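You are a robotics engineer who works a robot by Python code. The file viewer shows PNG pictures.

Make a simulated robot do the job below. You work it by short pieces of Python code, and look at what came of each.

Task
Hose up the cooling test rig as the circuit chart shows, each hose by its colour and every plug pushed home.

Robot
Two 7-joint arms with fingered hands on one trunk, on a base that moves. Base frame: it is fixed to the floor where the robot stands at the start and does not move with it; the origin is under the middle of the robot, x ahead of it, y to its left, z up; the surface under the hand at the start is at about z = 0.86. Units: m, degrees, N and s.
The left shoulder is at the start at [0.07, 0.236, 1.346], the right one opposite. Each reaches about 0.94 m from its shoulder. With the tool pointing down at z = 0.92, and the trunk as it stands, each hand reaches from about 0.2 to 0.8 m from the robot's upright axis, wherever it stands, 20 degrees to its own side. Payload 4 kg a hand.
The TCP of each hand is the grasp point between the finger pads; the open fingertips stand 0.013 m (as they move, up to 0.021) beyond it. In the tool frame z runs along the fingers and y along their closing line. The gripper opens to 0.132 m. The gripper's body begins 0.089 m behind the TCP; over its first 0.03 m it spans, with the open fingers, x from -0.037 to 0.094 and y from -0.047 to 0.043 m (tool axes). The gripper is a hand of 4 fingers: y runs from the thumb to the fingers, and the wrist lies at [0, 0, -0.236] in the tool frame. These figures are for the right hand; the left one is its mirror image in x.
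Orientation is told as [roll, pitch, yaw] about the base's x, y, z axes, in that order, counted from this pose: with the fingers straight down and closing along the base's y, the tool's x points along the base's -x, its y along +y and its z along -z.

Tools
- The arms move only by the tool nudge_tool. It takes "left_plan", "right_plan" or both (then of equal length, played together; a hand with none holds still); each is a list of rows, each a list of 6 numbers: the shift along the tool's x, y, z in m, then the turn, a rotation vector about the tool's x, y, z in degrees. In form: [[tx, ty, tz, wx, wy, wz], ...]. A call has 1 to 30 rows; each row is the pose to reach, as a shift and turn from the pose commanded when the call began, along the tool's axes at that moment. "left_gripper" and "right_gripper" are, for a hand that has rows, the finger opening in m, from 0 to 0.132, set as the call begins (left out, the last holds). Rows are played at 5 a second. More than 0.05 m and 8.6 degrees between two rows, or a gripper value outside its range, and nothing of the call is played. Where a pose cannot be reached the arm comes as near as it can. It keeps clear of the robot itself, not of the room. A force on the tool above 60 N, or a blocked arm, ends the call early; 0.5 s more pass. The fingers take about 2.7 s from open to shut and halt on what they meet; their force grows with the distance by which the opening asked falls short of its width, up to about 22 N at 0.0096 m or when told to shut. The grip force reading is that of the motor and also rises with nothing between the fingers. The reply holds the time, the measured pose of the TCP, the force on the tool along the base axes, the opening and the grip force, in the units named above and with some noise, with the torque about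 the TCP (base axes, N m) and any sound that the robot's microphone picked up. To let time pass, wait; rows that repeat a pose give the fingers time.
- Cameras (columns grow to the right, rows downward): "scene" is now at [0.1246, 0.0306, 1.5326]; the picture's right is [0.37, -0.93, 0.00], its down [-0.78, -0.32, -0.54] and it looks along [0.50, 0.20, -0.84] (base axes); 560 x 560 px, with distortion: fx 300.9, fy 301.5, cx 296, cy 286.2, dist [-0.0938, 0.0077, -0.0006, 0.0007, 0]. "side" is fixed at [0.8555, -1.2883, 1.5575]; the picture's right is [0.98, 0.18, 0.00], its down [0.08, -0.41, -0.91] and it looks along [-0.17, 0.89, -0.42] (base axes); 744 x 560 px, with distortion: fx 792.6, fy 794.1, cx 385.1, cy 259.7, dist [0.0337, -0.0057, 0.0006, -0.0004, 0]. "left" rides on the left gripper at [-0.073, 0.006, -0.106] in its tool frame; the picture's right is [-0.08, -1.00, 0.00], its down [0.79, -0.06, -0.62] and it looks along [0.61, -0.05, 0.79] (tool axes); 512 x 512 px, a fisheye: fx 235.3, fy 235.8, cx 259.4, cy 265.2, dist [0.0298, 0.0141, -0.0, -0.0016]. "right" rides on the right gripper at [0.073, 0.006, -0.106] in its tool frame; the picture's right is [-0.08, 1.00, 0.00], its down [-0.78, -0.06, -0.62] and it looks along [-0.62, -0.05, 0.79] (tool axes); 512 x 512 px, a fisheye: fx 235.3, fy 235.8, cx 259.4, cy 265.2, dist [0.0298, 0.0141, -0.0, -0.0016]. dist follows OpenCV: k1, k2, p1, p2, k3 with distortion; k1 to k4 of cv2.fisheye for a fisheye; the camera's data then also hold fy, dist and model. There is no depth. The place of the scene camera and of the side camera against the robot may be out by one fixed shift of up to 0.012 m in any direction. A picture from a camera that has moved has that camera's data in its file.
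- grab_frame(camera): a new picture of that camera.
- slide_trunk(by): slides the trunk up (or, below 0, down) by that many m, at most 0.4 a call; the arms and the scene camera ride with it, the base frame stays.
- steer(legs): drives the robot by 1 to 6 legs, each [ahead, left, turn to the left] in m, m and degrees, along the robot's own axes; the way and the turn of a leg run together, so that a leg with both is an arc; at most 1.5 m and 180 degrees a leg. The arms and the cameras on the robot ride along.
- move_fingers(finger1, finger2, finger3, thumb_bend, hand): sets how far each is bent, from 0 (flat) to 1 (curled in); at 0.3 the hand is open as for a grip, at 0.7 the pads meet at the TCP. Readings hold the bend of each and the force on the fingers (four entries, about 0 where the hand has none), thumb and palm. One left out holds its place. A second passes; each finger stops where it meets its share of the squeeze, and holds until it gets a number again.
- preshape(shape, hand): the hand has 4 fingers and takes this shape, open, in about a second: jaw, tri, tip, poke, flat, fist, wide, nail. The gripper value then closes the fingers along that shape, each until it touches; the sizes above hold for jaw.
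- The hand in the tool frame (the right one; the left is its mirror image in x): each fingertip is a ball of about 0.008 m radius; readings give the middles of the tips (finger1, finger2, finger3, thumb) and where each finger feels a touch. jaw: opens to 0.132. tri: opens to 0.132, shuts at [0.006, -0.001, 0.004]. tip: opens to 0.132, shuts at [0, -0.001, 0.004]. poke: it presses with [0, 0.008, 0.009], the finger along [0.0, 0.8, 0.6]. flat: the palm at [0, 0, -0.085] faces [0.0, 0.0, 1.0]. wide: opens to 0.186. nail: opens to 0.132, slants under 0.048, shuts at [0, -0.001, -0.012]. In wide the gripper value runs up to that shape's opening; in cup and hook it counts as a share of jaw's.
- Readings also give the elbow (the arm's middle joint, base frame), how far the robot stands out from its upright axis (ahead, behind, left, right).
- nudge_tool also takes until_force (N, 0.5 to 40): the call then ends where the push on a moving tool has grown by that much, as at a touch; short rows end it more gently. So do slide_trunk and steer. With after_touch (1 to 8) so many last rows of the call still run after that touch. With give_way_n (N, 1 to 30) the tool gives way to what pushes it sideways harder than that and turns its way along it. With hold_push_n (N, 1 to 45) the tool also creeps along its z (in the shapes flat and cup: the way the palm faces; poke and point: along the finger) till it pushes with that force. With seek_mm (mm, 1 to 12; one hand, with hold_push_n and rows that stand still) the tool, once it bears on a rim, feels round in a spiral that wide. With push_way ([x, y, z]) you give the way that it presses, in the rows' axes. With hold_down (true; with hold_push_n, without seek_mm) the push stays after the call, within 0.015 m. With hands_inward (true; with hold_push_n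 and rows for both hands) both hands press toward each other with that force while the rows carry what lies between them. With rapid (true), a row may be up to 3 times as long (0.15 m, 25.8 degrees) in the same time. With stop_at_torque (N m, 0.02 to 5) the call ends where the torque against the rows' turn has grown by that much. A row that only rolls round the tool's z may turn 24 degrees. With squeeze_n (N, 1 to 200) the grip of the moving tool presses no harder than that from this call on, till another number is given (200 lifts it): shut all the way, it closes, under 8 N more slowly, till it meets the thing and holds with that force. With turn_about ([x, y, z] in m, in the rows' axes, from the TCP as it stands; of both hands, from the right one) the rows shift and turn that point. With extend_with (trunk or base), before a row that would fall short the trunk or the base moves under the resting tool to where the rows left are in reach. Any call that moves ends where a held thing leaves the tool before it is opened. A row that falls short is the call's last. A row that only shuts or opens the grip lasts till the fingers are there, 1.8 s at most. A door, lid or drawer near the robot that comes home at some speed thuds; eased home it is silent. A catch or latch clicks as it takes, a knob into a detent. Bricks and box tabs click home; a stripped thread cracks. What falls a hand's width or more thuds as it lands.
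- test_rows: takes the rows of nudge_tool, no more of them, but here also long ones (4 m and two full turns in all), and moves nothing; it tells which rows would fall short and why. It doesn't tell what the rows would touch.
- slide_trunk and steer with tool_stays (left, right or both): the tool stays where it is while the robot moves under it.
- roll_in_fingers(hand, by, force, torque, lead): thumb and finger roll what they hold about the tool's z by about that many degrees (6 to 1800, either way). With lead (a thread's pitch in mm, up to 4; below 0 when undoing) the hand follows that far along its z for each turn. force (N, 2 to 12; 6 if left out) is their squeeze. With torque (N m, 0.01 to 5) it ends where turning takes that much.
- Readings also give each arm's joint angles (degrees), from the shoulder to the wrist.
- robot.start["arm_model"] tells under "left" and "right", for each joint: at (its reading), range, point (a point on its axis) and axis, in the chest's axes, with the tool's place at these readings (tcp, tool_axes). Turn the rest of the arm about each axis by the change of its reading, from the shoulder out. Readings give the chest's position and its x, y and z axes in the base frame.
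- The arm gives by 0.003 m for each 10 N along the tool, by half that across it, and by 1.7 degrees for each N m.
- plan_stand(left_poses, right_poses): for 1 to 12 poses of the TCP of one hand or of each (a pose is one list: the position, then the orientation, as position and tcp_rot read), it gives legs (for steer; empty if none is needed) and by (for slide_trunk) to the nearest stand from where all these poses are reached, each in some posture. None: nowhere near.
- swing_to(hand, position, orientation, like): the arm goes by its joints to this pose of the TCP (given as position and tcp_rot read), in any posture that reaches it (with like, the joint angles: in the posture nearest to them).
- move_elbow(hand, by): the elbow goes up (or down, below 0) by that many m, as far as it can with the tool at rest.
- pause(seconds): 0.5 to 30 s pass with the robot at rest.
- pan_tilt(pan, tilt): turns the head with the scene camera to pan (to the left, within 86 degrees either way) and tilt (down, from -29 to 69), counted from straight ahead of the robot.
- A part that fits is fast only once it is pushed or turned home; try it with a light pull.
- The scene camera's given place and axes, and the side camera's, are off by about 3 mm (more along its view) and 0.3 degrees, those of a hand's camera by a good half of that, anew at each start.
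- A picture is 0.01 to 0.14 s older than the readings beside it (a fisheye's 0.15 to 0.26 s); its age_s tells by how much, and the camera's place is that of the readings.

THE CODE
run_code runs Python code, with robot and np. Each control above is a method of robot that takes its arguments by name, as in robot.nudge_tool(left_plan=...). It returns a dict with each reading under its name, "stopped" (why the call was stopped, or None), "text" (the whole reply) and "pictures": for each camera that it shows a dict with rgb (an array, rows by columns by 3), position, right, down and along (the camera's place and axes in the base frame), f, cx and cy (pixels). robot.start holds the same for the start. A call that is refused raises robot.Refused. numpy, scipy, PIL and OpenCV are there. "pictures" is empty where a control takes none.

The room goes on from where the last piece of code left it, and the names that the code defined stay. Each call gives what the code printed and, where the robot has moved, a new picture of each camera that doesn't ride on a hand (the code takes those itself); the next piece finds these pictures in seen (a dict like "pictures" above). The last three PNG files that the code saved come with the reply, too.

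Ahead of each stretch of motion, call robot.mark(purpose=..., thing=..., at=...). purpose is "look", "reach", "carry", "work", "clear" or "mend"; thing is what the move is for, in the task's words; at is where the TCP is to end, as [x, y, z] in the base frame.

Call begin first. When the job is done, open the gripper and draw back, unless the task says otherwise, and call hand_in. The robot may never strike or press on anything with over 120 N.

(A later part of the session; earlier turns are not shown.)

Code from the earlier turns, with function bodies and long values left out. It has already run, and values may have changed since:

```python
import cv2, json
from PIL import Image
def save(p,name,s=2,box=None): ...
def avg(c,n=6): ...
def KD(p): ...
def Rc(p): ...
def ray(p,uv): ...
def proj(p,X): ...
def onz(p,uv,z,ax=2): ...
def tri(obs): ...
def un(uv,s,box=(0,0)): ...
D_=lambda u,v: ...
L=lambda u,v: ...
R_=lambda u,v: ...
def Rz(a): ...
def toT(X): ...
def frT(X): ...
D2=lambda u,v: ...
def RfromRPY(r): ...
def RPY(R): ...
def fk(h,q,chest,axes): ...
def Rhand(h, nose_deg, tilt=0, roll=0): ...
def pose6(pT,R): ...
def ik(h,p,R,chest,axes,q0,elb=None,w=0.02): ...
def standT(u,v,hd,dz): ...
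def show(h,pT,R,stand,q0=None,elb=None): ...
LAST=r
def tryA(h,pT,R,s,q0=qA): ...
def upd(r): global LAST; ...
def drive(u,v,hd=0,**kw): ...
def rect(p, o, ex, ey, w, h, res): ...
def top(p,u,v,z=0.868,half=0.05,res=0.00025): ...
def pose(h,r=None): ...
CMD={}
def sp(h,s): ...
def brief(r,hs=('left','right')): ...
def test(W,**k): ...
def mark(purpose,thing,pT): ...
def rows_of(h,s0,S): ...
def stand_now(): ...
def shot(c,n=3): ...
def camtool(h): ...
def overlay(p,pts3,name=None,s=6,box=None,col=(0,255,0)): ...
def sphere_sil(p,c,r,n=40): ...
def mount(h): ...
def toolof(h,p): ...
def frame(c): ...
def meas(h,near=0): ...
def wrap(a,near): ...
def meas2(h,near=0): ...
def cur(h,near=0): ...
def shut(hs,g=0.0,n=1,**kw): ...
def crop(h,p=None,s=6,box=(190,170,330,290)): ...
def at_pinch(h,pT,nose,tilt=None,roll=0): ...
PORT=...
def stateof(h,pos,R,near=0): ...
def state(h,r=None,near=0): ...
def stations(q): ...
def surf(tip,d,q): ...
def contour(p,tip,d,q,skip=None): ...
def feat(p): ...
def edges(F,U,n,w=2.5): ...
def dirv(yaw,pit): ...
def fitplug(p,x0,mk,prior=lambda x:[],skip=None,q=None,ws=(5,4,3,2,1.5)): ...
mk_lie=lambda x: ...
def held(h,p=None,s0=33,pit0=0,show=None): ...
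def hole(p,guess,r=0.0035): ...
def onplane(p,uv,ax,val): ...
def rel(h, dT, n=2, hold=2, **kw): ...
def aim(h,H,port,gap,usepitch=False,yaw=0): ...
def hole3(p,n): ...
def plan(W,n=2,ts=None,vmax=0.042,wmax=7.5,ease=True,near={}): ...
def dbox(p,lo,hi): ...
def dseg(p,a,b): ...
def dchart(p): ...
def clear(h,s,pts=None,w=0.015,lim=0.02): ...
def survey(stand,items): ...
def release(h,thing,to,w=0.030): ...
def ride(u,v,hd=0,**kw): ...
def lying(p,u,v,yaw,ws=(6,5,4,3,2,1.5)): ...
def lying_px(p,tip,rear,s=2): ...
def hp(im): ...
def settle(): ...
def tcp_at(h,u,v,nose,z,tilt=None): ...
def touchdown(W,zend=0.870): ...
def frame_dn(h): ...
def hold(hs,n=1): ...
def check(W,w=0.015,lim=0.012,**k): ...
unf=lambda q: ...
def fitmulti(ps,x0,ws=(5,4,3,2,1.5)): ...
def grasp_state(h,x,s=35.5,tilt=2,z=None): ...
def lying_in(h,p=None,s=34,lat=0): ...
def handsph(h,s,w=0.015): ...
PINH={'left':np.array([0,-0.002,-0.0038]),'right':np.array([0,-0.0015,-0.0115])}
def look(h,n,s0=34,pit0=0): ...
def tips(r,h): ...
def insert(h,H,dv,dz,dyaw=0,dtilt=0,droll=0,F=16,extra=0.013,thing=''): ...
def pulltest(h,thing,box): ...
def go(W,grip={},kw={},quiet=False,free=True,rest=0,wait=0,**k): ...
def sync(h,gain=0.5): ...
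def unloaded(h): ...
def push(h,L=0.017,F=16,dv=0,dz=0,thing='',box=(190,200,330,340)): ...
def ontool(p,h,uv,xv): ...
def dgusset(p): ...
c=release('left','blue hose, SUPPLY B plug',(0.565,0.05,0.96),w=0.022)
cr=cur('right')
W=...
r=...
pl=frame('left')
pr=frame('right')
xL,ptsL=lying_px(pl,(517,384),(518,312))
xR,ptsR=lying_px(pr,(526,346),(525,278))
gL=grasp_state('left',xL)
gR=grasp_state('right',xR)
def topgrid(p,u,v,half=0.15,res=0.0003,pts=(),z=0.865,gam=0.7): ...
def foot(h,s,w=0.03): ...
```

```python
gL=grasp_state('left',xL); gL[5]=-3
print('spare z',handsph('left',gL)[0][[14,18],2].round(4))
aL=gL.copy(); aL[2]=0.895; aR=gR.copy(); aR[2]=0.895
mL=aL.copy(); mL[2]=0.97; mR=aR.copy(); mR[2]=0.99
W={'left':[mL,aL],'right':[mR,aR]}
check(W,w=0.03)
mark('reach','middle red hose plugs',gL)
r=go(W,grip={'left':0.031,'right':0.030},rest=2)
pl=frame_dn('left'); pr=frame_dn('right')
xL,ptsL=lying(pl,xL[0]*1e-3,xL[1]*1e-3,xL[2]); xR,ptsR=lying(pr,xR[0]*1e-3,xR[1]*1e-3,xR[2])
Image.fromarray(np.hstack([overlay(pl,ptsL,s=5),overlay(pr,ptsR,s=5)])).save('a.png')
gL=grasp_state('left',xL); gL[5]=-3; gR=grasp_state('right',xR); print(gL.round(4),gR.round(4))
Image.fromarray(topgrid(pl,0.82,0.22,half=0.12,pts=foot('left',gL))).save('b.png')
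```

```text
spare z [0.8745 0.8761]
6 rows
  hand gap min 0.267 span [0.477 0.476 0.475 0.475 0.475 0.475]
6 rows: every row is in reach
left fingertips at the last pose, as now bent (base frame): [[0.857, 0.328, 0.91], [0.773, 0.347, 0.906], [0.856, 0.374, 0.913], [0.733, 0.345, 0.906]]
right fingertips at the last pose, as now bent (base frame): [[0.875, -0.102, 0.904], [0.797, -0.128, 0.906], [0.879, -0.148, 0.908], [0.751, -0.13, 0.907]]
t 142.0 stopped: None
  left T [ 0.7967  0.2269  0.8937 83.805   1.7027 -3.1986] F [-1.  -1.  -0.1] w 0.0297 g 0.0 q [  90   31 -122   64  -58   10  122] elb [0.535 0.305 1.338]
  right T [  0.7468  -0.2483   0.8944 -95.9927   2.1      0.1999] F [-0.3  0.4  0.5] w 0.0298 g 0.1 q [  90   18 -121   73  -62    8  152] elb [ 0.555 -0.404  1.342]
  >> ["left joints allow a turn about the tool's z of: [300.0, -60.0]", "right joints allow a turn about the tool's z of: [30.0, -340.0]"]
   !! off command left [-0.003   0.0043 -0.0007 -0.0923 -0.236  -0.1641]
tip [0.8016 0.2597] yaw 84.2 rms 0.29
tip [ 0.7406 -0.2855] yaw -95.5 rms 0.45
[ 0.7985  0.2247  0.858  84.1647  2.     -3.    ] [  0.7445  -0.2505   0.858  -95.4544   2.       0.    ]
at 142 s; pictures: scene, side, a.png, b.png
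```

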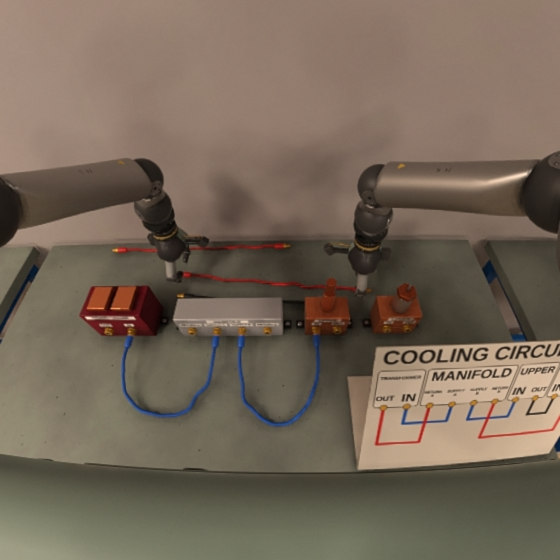

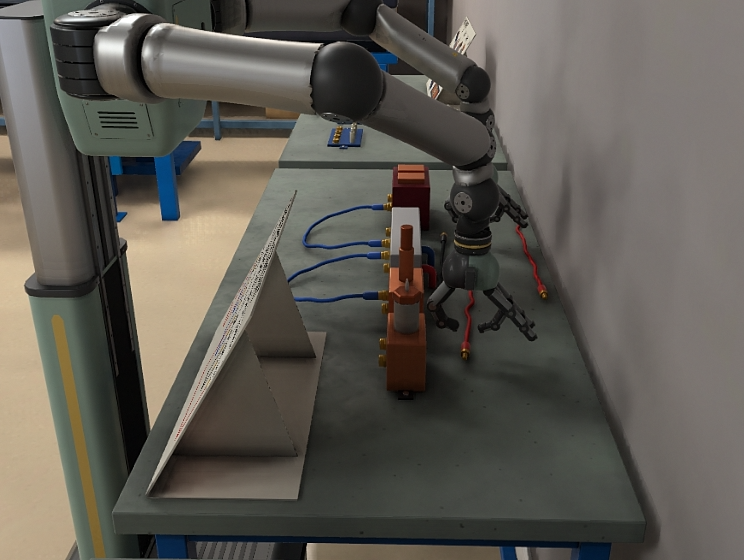

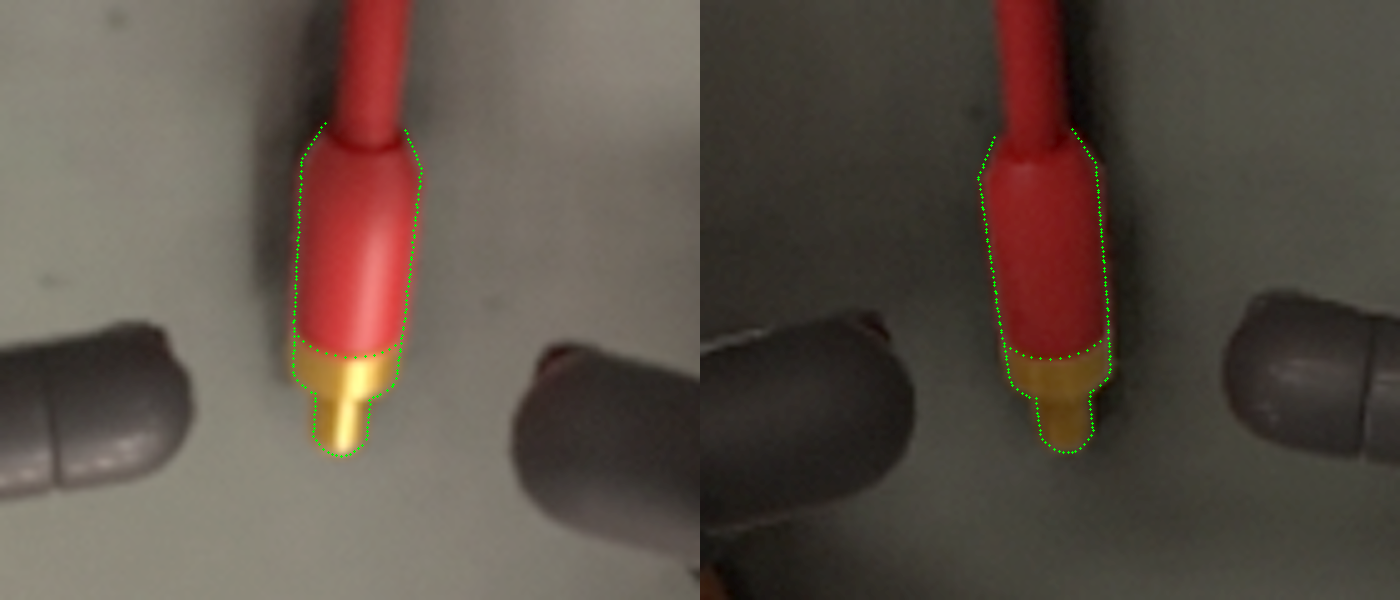

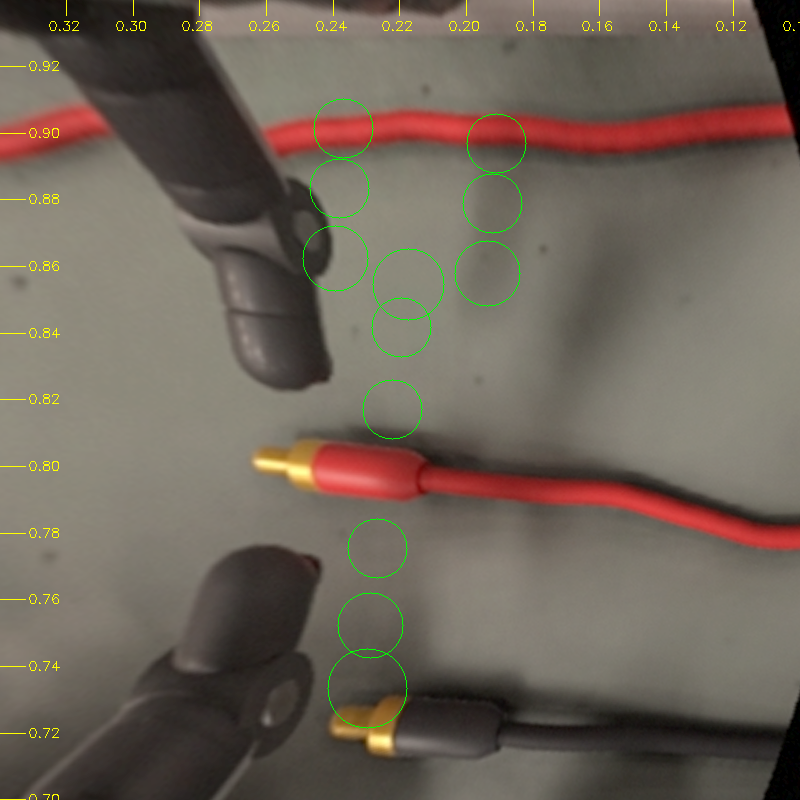

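```python
gL[0]-=0.0025
def z_(s,z): s=s.copy(); s[2]=z; return s
r=go({'left':[z_(gL,0.8675)],'right':[z_(gR,0.866)]},n=3)
r=go({'left':[z_(gL,0.8545)],'right':[z_(gR,0.853)]},kw=dict(until_force=2.5),ease=False,n=5,free=False)
for h in ('left','right'): tips(r,h); print(meas(h,cur(h)[3]).round(4), r[h+'_fingertips'])
x1,i1=lying_in('left'); x2,i2=lying_in('right'); Image.fromarray(np.hstack([i1,i2])).save('a.png'); save(frame('left'),'b.png',2)
```

```text
t 143.1 stopped: None
  left T [ 0.7965  0.224   0.8687 84.1847  2.203  -2.9978] F [0.3 0.4 0.6] w 0.0297 g 0.0 q [  86   29 -122   61  -57   10  122] elb [0.536 0.294 1.321]
  right T [  0.7448  -0.2512   0.8647 -95.6962   2.2      0.0999] F [-0.   0.5 -0.4] w 0.0298 g 0.1 q [  87   18 -122   70  -60    6  150] elb [ 0.554 -0.4    1.319]
  >> ["left joints allow a turn about the tool's z of: [310.0, -70.0]", "right joints allow a turn about the tool's z of: [30.0, -330.0]"]
t 144.6 stopped: stopped in row 5 (right hand): the force on the tool changed by as much as was asked; the commanded pose now lies on the row's line, as far along as the tool got
  left T [ 0.799   0.2215  0.8588 84.1847  2.203  -2.9978] F [ 0.5  0.6 -0.3] w 0.0312 g 0.0 q [  85   28 -122   59  -56   10  121] elb [0.539 0.289 1.31 ]
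  right T [  0.7425  -0.2526   0.8571 -95.7972   1.6      0.1   ] F [ 0.7 -0.1  1.6] w 0.03 g 0.1 q [  86   18 -121   70  -59    6  150] elb [ 0.551 -0.401  1.317]
  >> ["left joints allow a turn about the tool's z of: [310.0, -70.0]", "right joints allow a turn about the tool's z of: [30.0, -330.0]", "stopped in row 5 (right hand): the force on the tool changed by as much as was asked; the commanded pose now lies on the row's line, as far along as the tool got"]
   left ff [0.0, 0.0, 0.1, 0.0, 0.1, 0.0] touch None bend [0.01, 0.66, 0.0, 0.5]
[ 0.7998  0.2227  0.8594 84.1303  2.2258 -2.9613] [[-0.0235, 0.1022, -0.0109], [0.0002, 0.0231, -0.0108], [0.0228, 0.1029, -0.0125], [-0.0005, -0.025, -0.0127]]
   right ff [0.5, 0.7, 0.0, 0.0, 0.0, 0.0] touch [[0.0229, 0.0998, -0.0031], [0.0054, 0.018, -0.0028], None, None] bend [0.02, 0.66, 0.01, 0.5]
[  0.7439  -0.2507   0.8585 -95.6442   1.636    0.0909] [[0.0234, 0.1018, -0.0102], [0.0001, 0.0232, -0.0112], [-0.0228, 0.1035, -0.0122], [-0.0005, -0.0246, -0.0133]]
left tip [0.803  0.2622] yaw 83.5 rel yaw -0.7 s 39.9 pin [ 0.  -0.8 -8.7] rms 0.34 hand [ 0.7998  0.2227  0.8594 84.1303  2.2258 -2.9613]
right tip [ 0.7416 -0.2855] yaw -95.7 rel yaw -0.0 s 35.1 pin [ 0.   1.2 -9.5] rms 0.47 hand [  0.7439  -0.2507   0.8585 -95.6442   1.636    0.0909]
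at 145 s; pictures: scene, side, a.png, b.png
```

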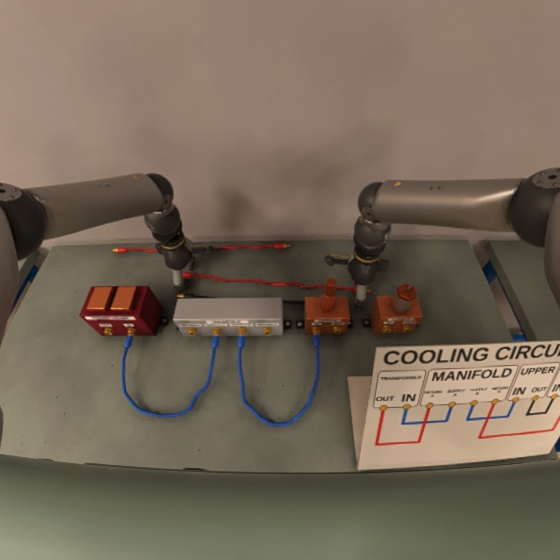

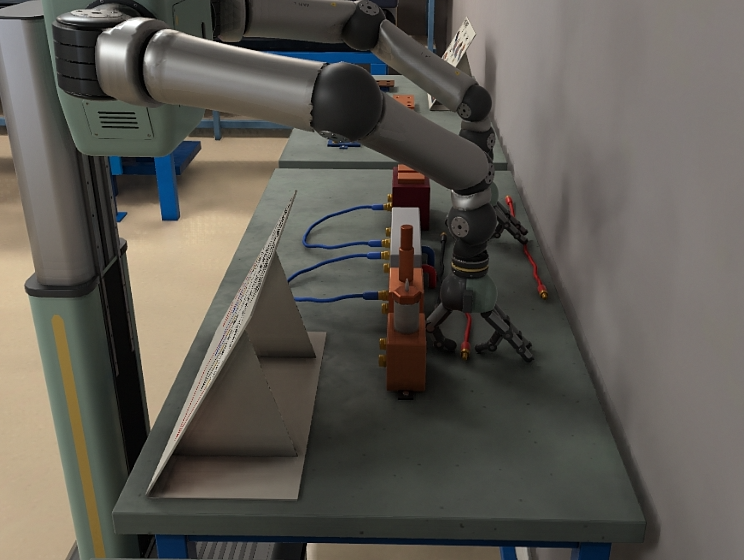

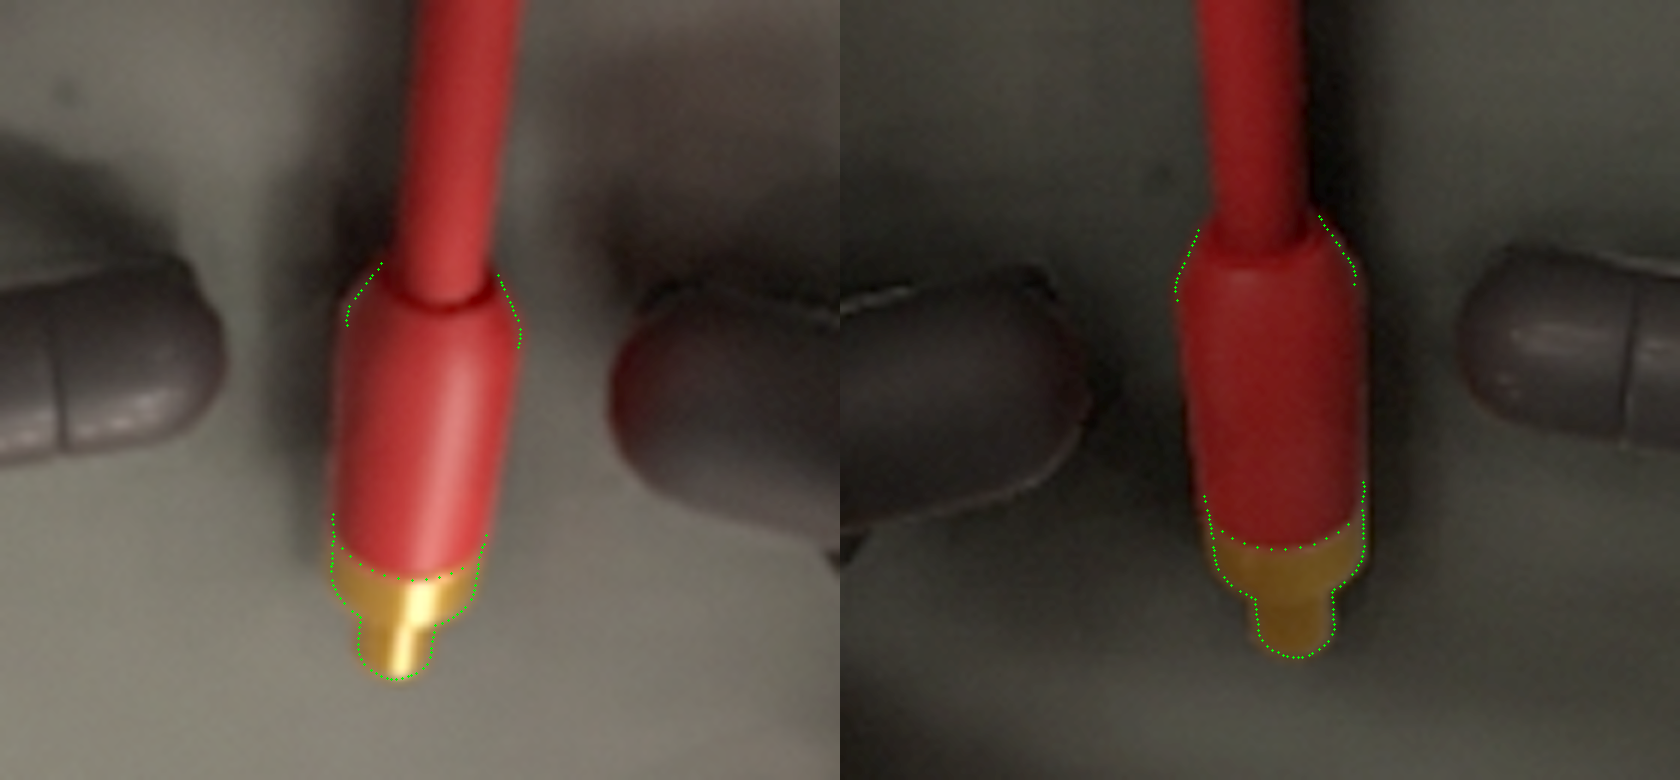

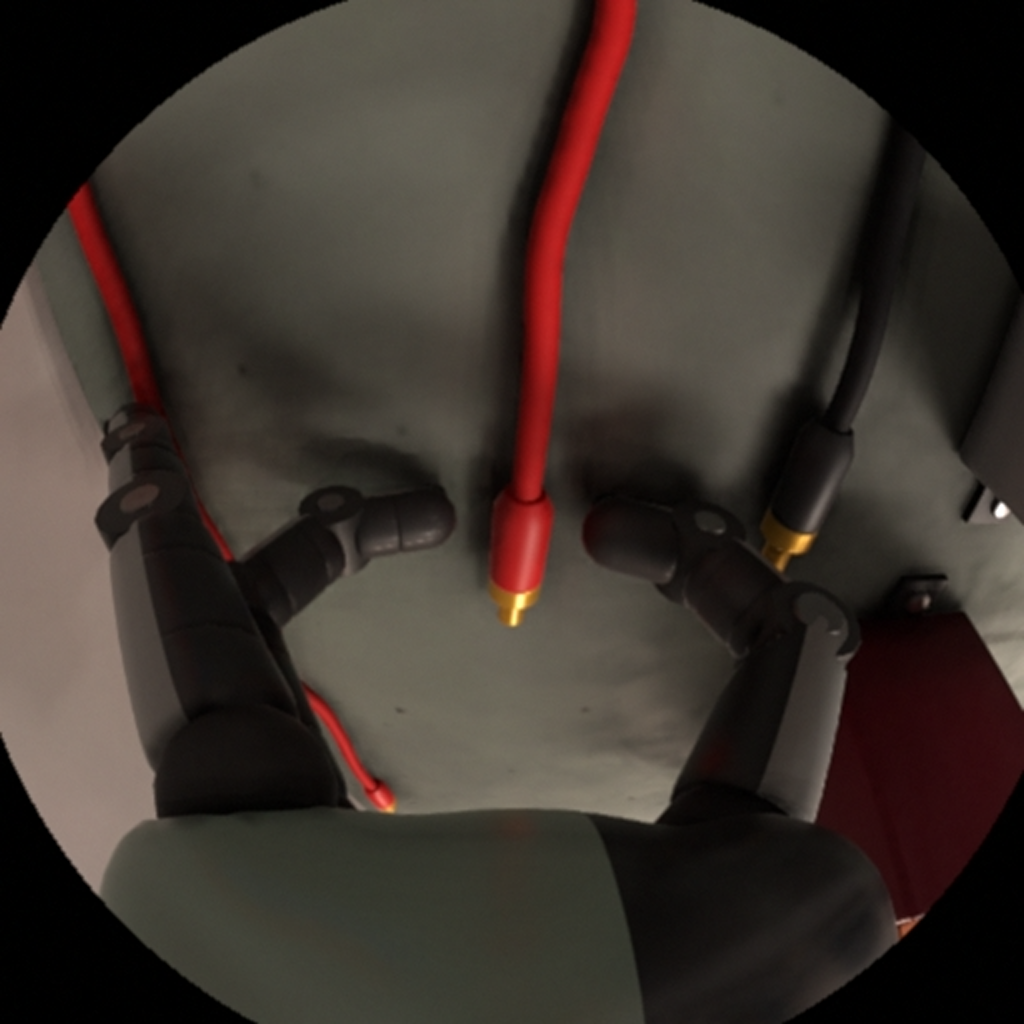

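```python
r=rel('left',np.array([-0.001,0.0025,-0.006]),n=4,hold=0,until_force=2.5); tips(r,'left')
x1,i1=lying_in('left'); Image.fromarray(i1).save('a.png')
```

```text
t 145.6 stopped: stopped in row 3 (left hand): the force on the tool changed by as much as was asked; the commanded pose now lies on the row's line, as far along as the tool got
  left T [ 0.7977  0.2213  0.8586 84.2886  2.2028 -2.8979] F [-0.4  0.6  0.6] w 0.0312 g 0.0 q [  85   28 -122   59  -56   10  121] elb [0.539 0.288 1.311]
  >> ["left joints allow a turn about the tool's z of: [310.0, -70.0]", "stopped in row 3 (left hand): the force on the tool changed by as much as was asked; the commanded pose now lies on the row's line, as far along as the tool got"]
   left ff [0.1, 0.0, 0.1, 0.0, 0.9, 0.1] touch [None, None, None, [0.0007, -0.0252, -0.0033]] bend [0.01, 0.66, 0.0, 0.5]
left tip [0.8014 0.2614] yaw 83.5 rel yaw -0.7 s 39.4 pin [ 0.  -0.3 -8.8] rms 0.4 hand [ 0.7978  0.2225  0.8592 84.195   2.2653 -3.034 ]
at 146 s; pictures: scene, side, a.png
```

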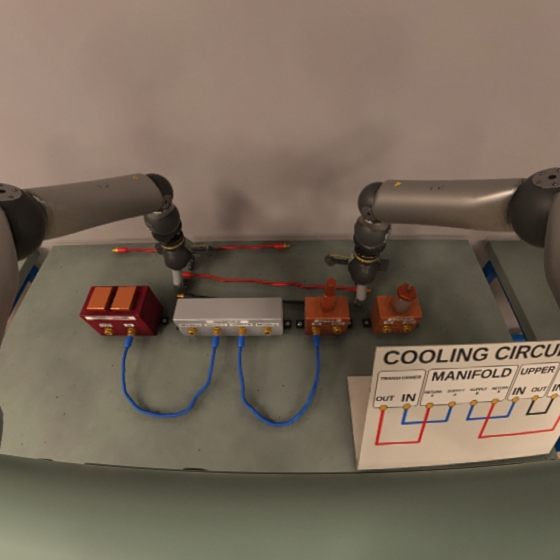

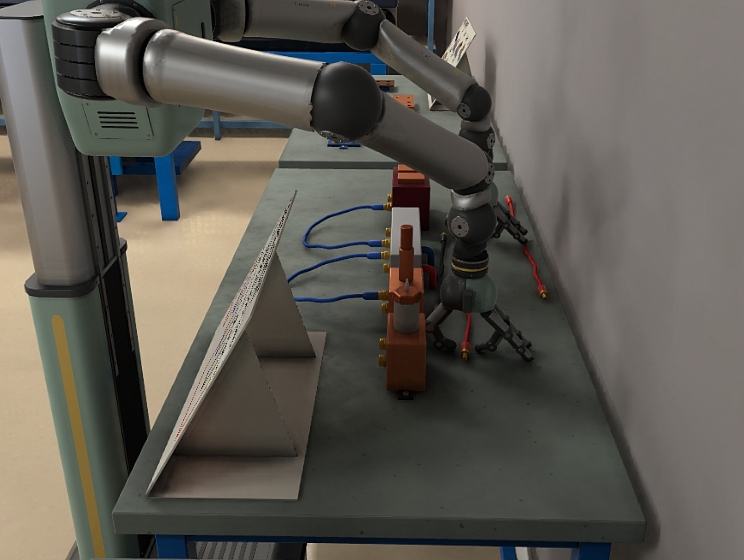

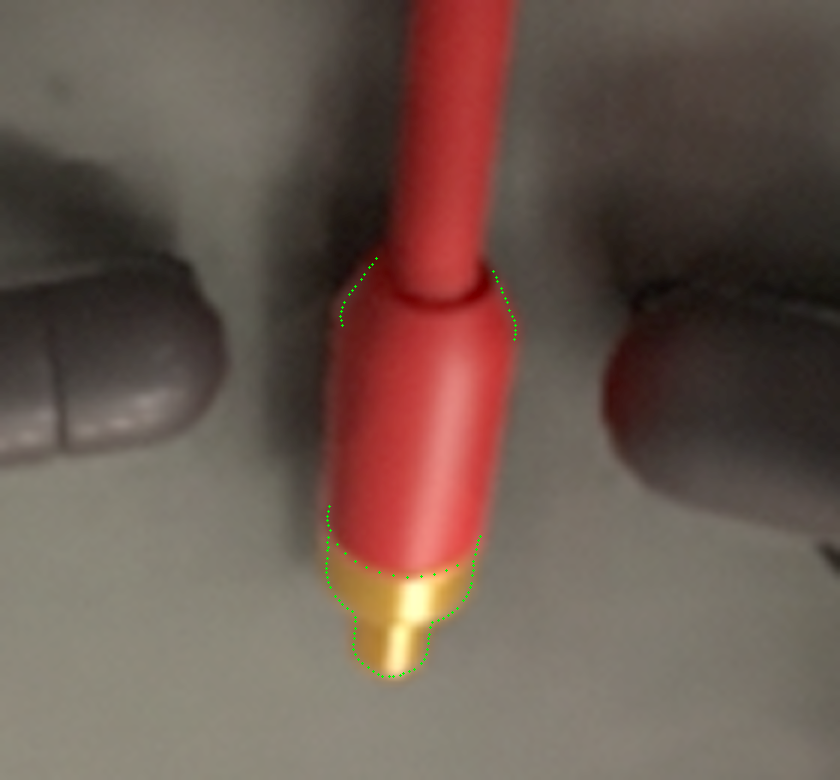

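```python
mark('reach','pinch middle red hose plugs',gL)
r=upd(robot.nudge_tool(left_plan=[[0.0025,0,0.0005,0,0,0]]+[[0.0025,0,0.002,0,0,0]]*4,right_plan=[[0,0,0.0005,0,0,0]]*5,left_gripper=0.0,right_gripper=0.0)); brief(r)
CMD.clear()
for h in ('left','right'): tips(r,h); print(r[h+'_fingertips'])
x1,i1=lying_in('left'); x2,i2=lying_in('right'); Image.fromarray(np.hstack([i1,i2])).save('a.png'); save(frame('left'),'b.png',2)
```

```text
t 147.1 stopped: None
  left T [ 0.799   0.2245  0.8585 84.0755  2.3034 -3.0975] F [-0.6 -0.8  1.9] w 0.0101 g 22.1 q [  85   28 -122   58  -56   10  120] elb [0.541 0.29  1.312]
  right T [  0.7443  -0.2505   0.8568 -95.7944   1.6      0.1999] F [ 1.5 -0.6  2.2] w 0.0105 g 21.9 q [  86   18 -121   69  -59    6  150] elb [ 0.554 -0.399  1.315]
  >> ["left joints allow a turn about the tool's z of: [300.0, -70.0]", "right joints allow a turn about the tool's z of: [30.0, -330.0]"]
   left ff [0.0, 11.6, 0.0, 0.0, 11.8, 0.1] touch [None, [0.0004, 0.0053, -0.0113], None, [-0.0001, -0.0101, -0.0112]] bend [0.02, 0.74, 0.03, 0.55]
[[-0.0227, 0.1007, -0.0107], [0.0001, 0.0094, -0.0123], [0.0231, 0.1003, -0.0106], [0.0001, -0.0157, -0.0128]]
   right ff [1.7, 14.5, 0.5, 0.0, 14.3, 0.0] touch [[0.0227, 0.1005, -0.0028], [0.0002, 0.005, -0.013], [-0.0234, 0.099, -0.0015], [-0.0004, -0.0093, -0.0117]] bend [0.03, 0.74, 0.05, 0.55]
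[[0.0229, 0.1002, -0.0098], [-0.0007, 0.0101, -0.0121], [-0.0224, 0.0991, -0.008], [-0.0011, -0.0168, -0.0128]]
left tip [0.8025 0.2611] yaw 82.9 rel yaw -1.2 s 36.4 pin [ 0.  -1.9 -9.9] rms 0.35 hand [ 0.8005  0.225   0.8583 84.0845  2.1492 -3.1015]
right tip [ 0.74   -0.2844] yaw -96.7 rel yaw -1.0 s 34.7 pin [ 0.  -1.1 -9.6] rms 0.44 hand [  0.7452  -0.2504   0.8584 -95.6649   1.7088   0.2635]
at 147 s; pictures: scene, side, a.png, b.png
```

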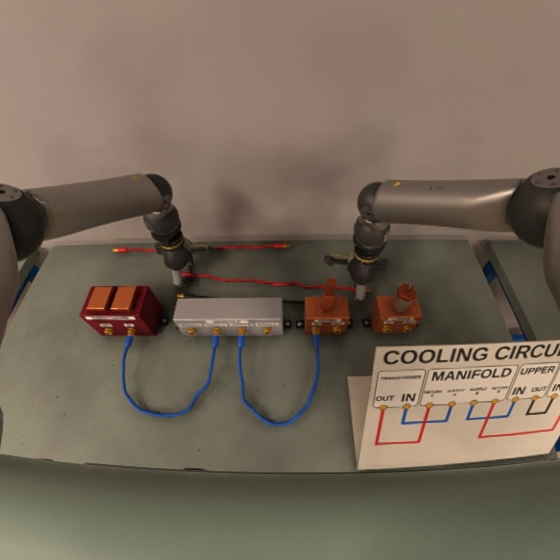

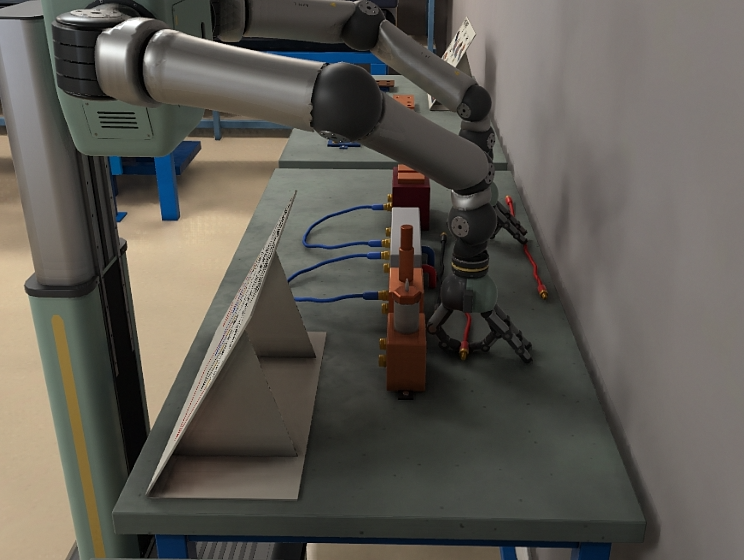

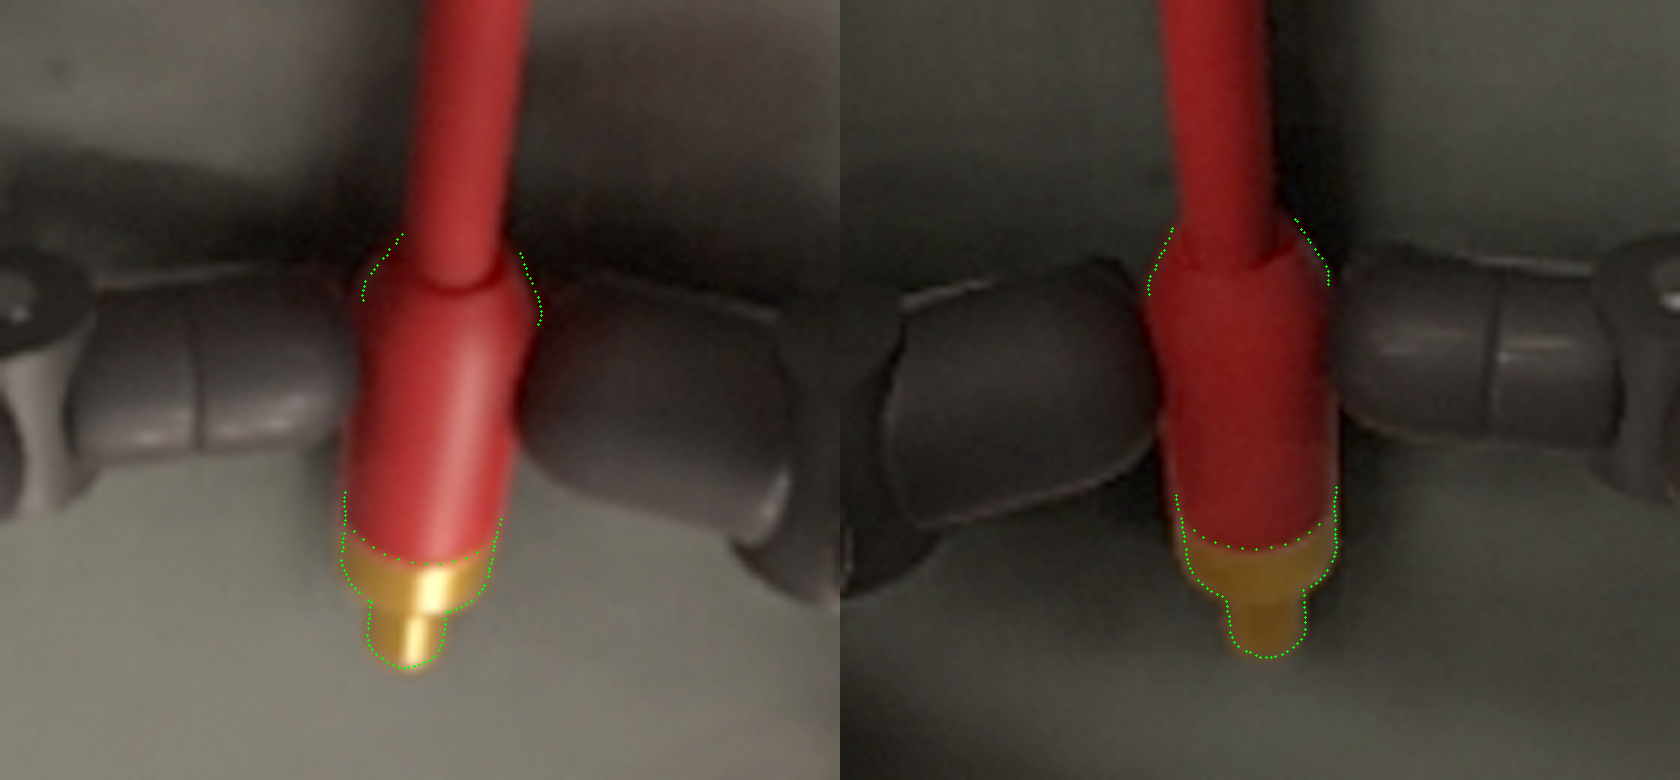

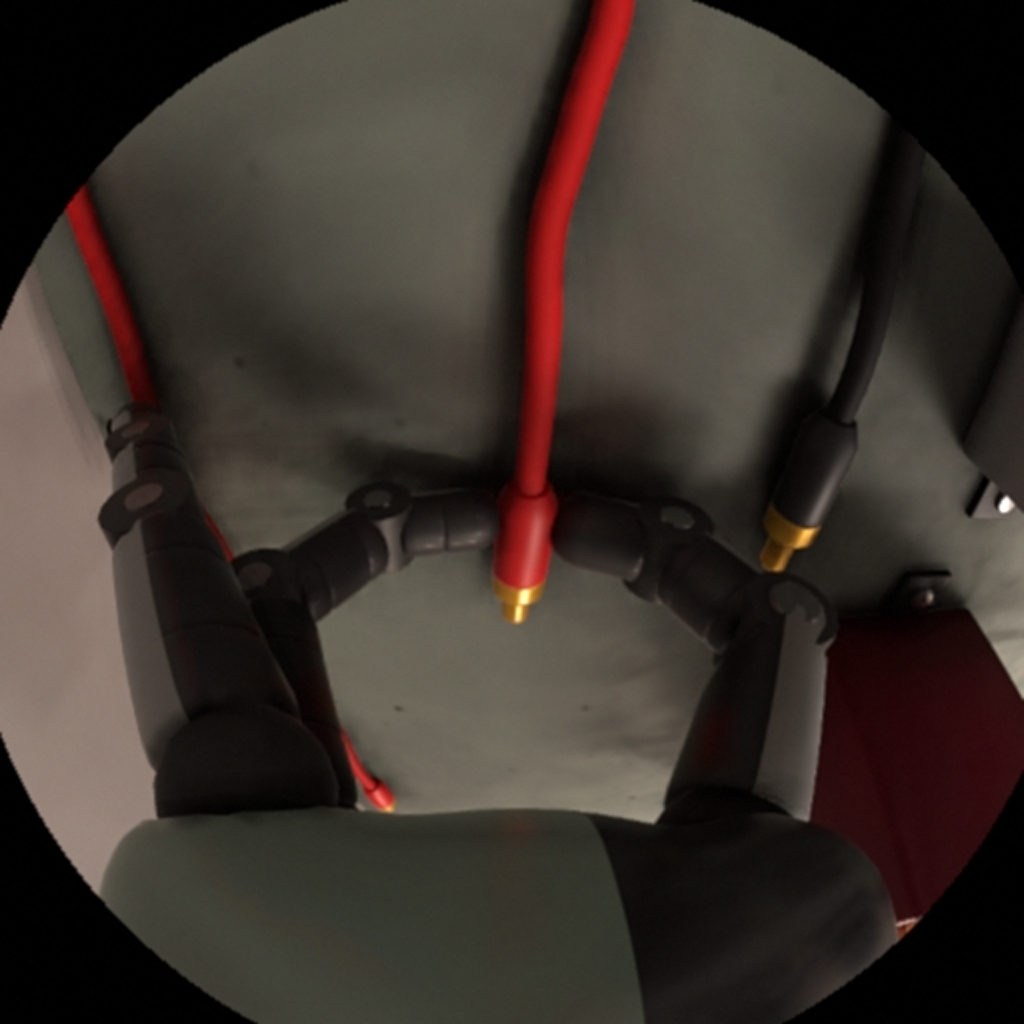

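```python
cl=cur('left',84); cr=cur('right',-96)
W={'left':[[cl[0],cl[1]-0.002,0.885,cl[3],2,-3],[0.785,0.215,1.0,82,2,-1],[0.74,0.20,1.11,73,2,0],[0.68,0.155,1.13,58,2,0]],
   'right':[[cr[0],cr[1]+0.001,0.885,cr[3],2,0],[0.742,-0.249,1.0,-93,2,0],[0.715,-0.255,1.11,-77,2,0],[0.665,-0.282,1.13,-58,2,0]]}
check(W,vmax=0.03)
mark('carry','middle red hose',(0.55,-0.352,0.888))
r=go(W,vmax=0.03,rest=1)
for h in ('left','right'): tips(r,h); print(r[h+'_fingertips'])
HL=held('left',s0=36); HR=held('right',s0=35)
Image.fromarray(np.hstack([overlay(HL['p'],HL['pts'],box=(190,200,330,330)),overlay(HR['p'],HR['pts'],box=(190,200,330,330))])).save('a.png')
```

```text
16 rows
  hand gap min 0.248 span [0.478 0.477 0.475 0.473 0.471 0.469 0.466 0.464 0.462 0.46  0.457 0.453 0.448 0.442 0.438 0.437]
16 rows: every row is in reach
left fingertips at the last pose, as now bent (base frame): [[0.731, 0.199, 1.139], [0.656, 0.256, 1.141], [0.748, 0.242, 1.139], [0.632, 0.266, 1.142]]
right fingertips at the last pose, as now bent (base frame): [[0.76, -0.092, 1.138], [0.708, -0.169, 1.141], [0.79, -0.128, 1.139], [0.688, -0.186, 1.142]]
t 151.5 stopped: None
  left T [ 0.6798  0.1547  1.1291 58.4031  1.8     0.1   ] F [ 0.3  0.2 -0.4] w 0.0082 g 21.9 q [ 125   38 -124  106  -73   21  122] elb [0.469 0.347 1.506]
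  right T [  0.6627  -0.2828   1.1278 -57.9      2.1      0.    ] F [-0.1  0.7 -0.1] w 0.0085 g 22.5 q [ 124   34 -121  108  -72   21  128] elb [ 0.475 -0.491  1.51 ]
  >> ["left joints allow a turn about the tool's z of: [300.0, -50.0]", "right joints allow a turn about the tool's z of: [40.0, -300.0]"]
   left ff [0.0, 17.8, 0.0, 0.1, 18.0, 0.0] touch [None, [-0.0003, 0.0049, -0.0116], None, [-0.0003, -0.0082, -0.0109]] bend [0.25, 0.74, 0.15, 0.9]
[[-0.0229, 0.0794, 0.0035], [0.0001, 0.0094, -0.0123], [0.0232, 0.0889, -0.001], [0.0002, -0.0155, -0.0124]]
   right ff [0.0, 18.1, 0.0, 0.0, 17.9, 0.0] touch [None, [-0.0001, 0.0046, -0.0124], None, [0.0003, -0.0088, -0.0118]] bend [0.26, 0.74, 0.26, 0.9]
[[0.0236, 0.0773, 0.0029], [-0.0007, 0.0101, -0.0121], [-0.0232, 0.0792, 0.0029], [-0.0002, -0.0157, -0.0135]]
left s,yaw,pitch,dy,dz [38.5  58.81 -0.15 -0.25  3.1 ] rms 0.3 tipT [0.698  0.189  1.1381] hand [ 0.6797  0.1555  1.1293 58.4625  1.8921  0.09  ]
right s,yaw,pitch,dy,dz [ 34.97 -58.65   0.21  -0.07   0.72] rms 0.39 tipT [ 0.679  -0.3118  1.1413] hand [  0.6624  -0.2814   1.1299 -57.9777   1.9947  -0.0475]
at 152 s; pictures: scene, side, a.png
```

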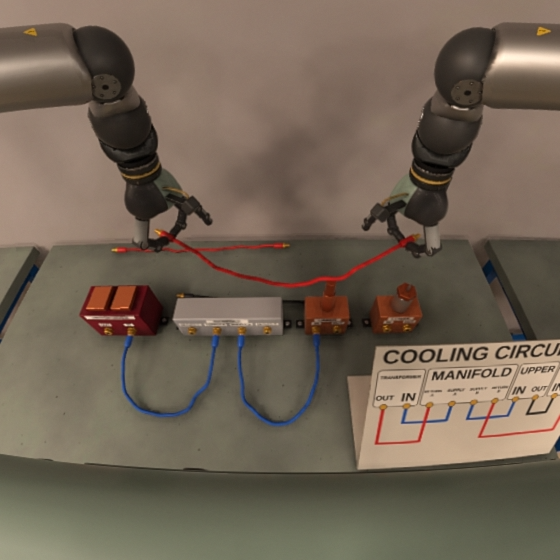

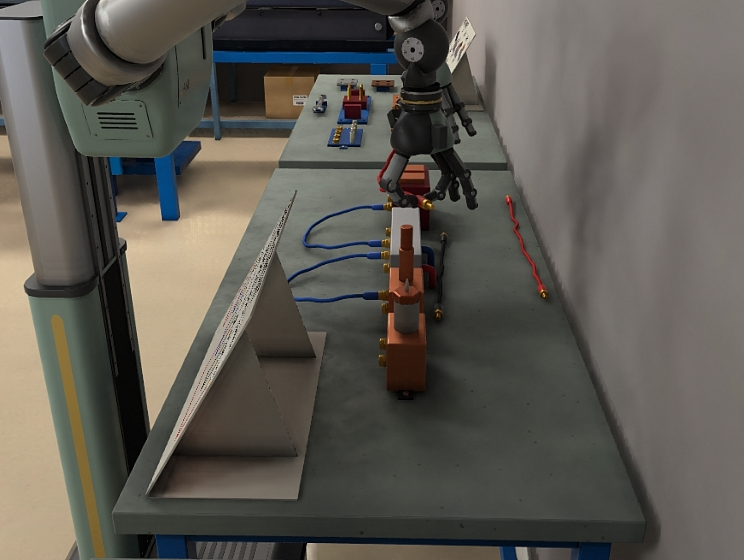

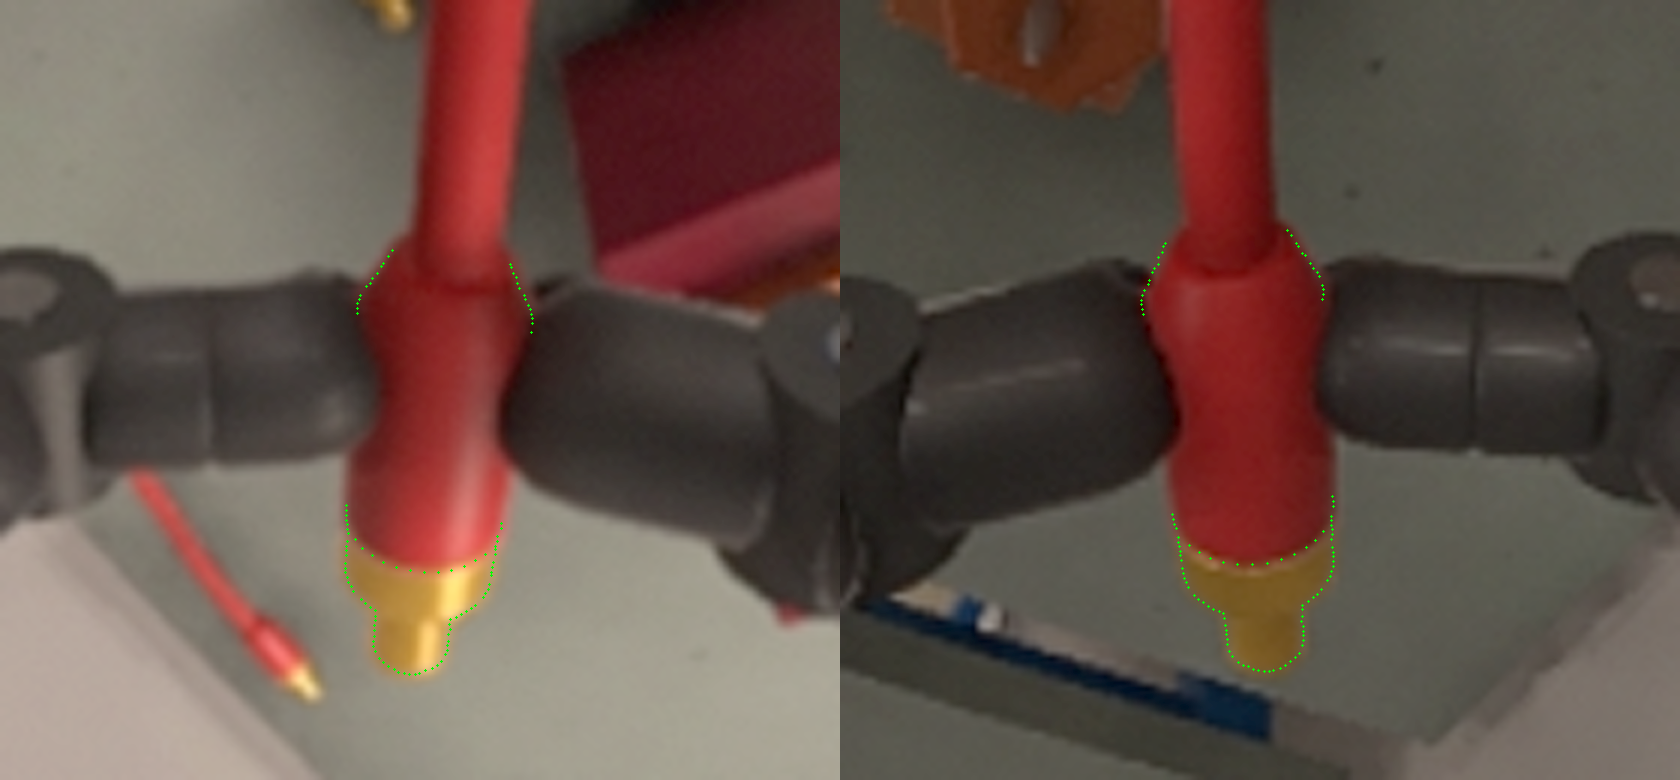

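```python
def aim2(h,H,port,gap,roll=0,tilt=None,yaw=0):
    st=H['st'].copy(); st[3]+=yaw-H['x'][1]; st[5]=roll
    if tilt is not None: st[4]=tilt
    R=Rhand(h,*st[3:]); st[:3]=np.array(port)-[gap,0,0]-toT(R@H['tipH']); return st
PINH['left']=np.array([0,-0.0015,-0.0105]); PINH['right']=np.array([0,-0.0015,-0.0115])
HL=held('left',s0=36); HR=held('right',s0=35)
aL=aim2('left',HL,PORT['M4'],0.013,tilt=2); aR=aim2('right',HR,PORT['L2'],0.011,roll=6,tilt=2); print(aL.round(4),aR.round(4))
SPARE={'left':0.26,'right':0.26}
W={'left':[[0.62,0.085,1.115,38,2,0],[0.565,0.005,1.035,12,2,0],[0.548,-0.013,0.95,2,2,0],aL],
   'right':[[0.615,-0.32,1.115,-36,2,0],[0.583,-0.348,1.035,-6,2,2],[0.556,-0.351,0.95,0,2,5],aR]}
check(W,vmax=0.03,lim=0.02)
sd=frame('side'); save(sd,'a.png',6,(330,120,490,300))
```

```text
left s,yaw,pitch,dy,dz [38.73 58.82  0.04 -0.25  1.9 ] rms 0.32 tipT [0.6981 0.1893 1.1379] hand [ 0.6797  0.1555  1.1293 58.4625  1.8921  0.09  ]
right s,yaw,pitch,dy,dz [ 35.14 -58.61   0.38  -0.07   0.42] rms 0.37 tipT [ 0.6792 -0.3119  1.1412] hand [  0.6624  -0.2814   1.1299 -57.9777   1.9947  -0.0475]
[ 0.5448 -0.0166  0.8908 -0.3616  2.      0.    ] [ 0.5504 -0.3493  0.8885  0.6324  2.      6.    ]
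17 rows
   right 9 [ 0.58  -0.349  1.027 -5.02   2.     2.254] ikerr 0.0 {'chart': (0.012, 4)}
   right 10 [ 0.571 -0.35   1.002 -2.616  2.     3.213] ikerr 0.0 {'chart': (0.004, 4)}
   right 11 [ 0.562 -0.351  0.975 -0.855  2.     4.262] ikerr 0.0 {'chart': (0.01, 4)}
   right 12 [ 0.556 -0.351  0.948  0.032  2.     5.04 ] ikerr 0.0 {'chart': (0.018, 4)}
  hand gap min 0.16 span [0.436 0.432 0.426 0.417 0.406 0.395 0.382 0.369 0.359 0.351 0.345 0.341 0.338 0.336 0.334 0.333 0.333]
17 rows: every row is in reach
left fingertips at the last pose, as now bent (base frame): [[0.529, -0.012, 0.885], [0.541, 0.06, 0.902], [0.576, -0.015, 0.892], [0.537, 0.084, 0.903]]
right fingertips at the last pose, as now bent (base frame): [[0.563, -0.187, 0.893], [0.597, -0.251, 0.901], [0.608, -0.179, 0.894], [0.601, -0.277, 0.9]]
at 152 s; pictures: scene, side, a.png
```

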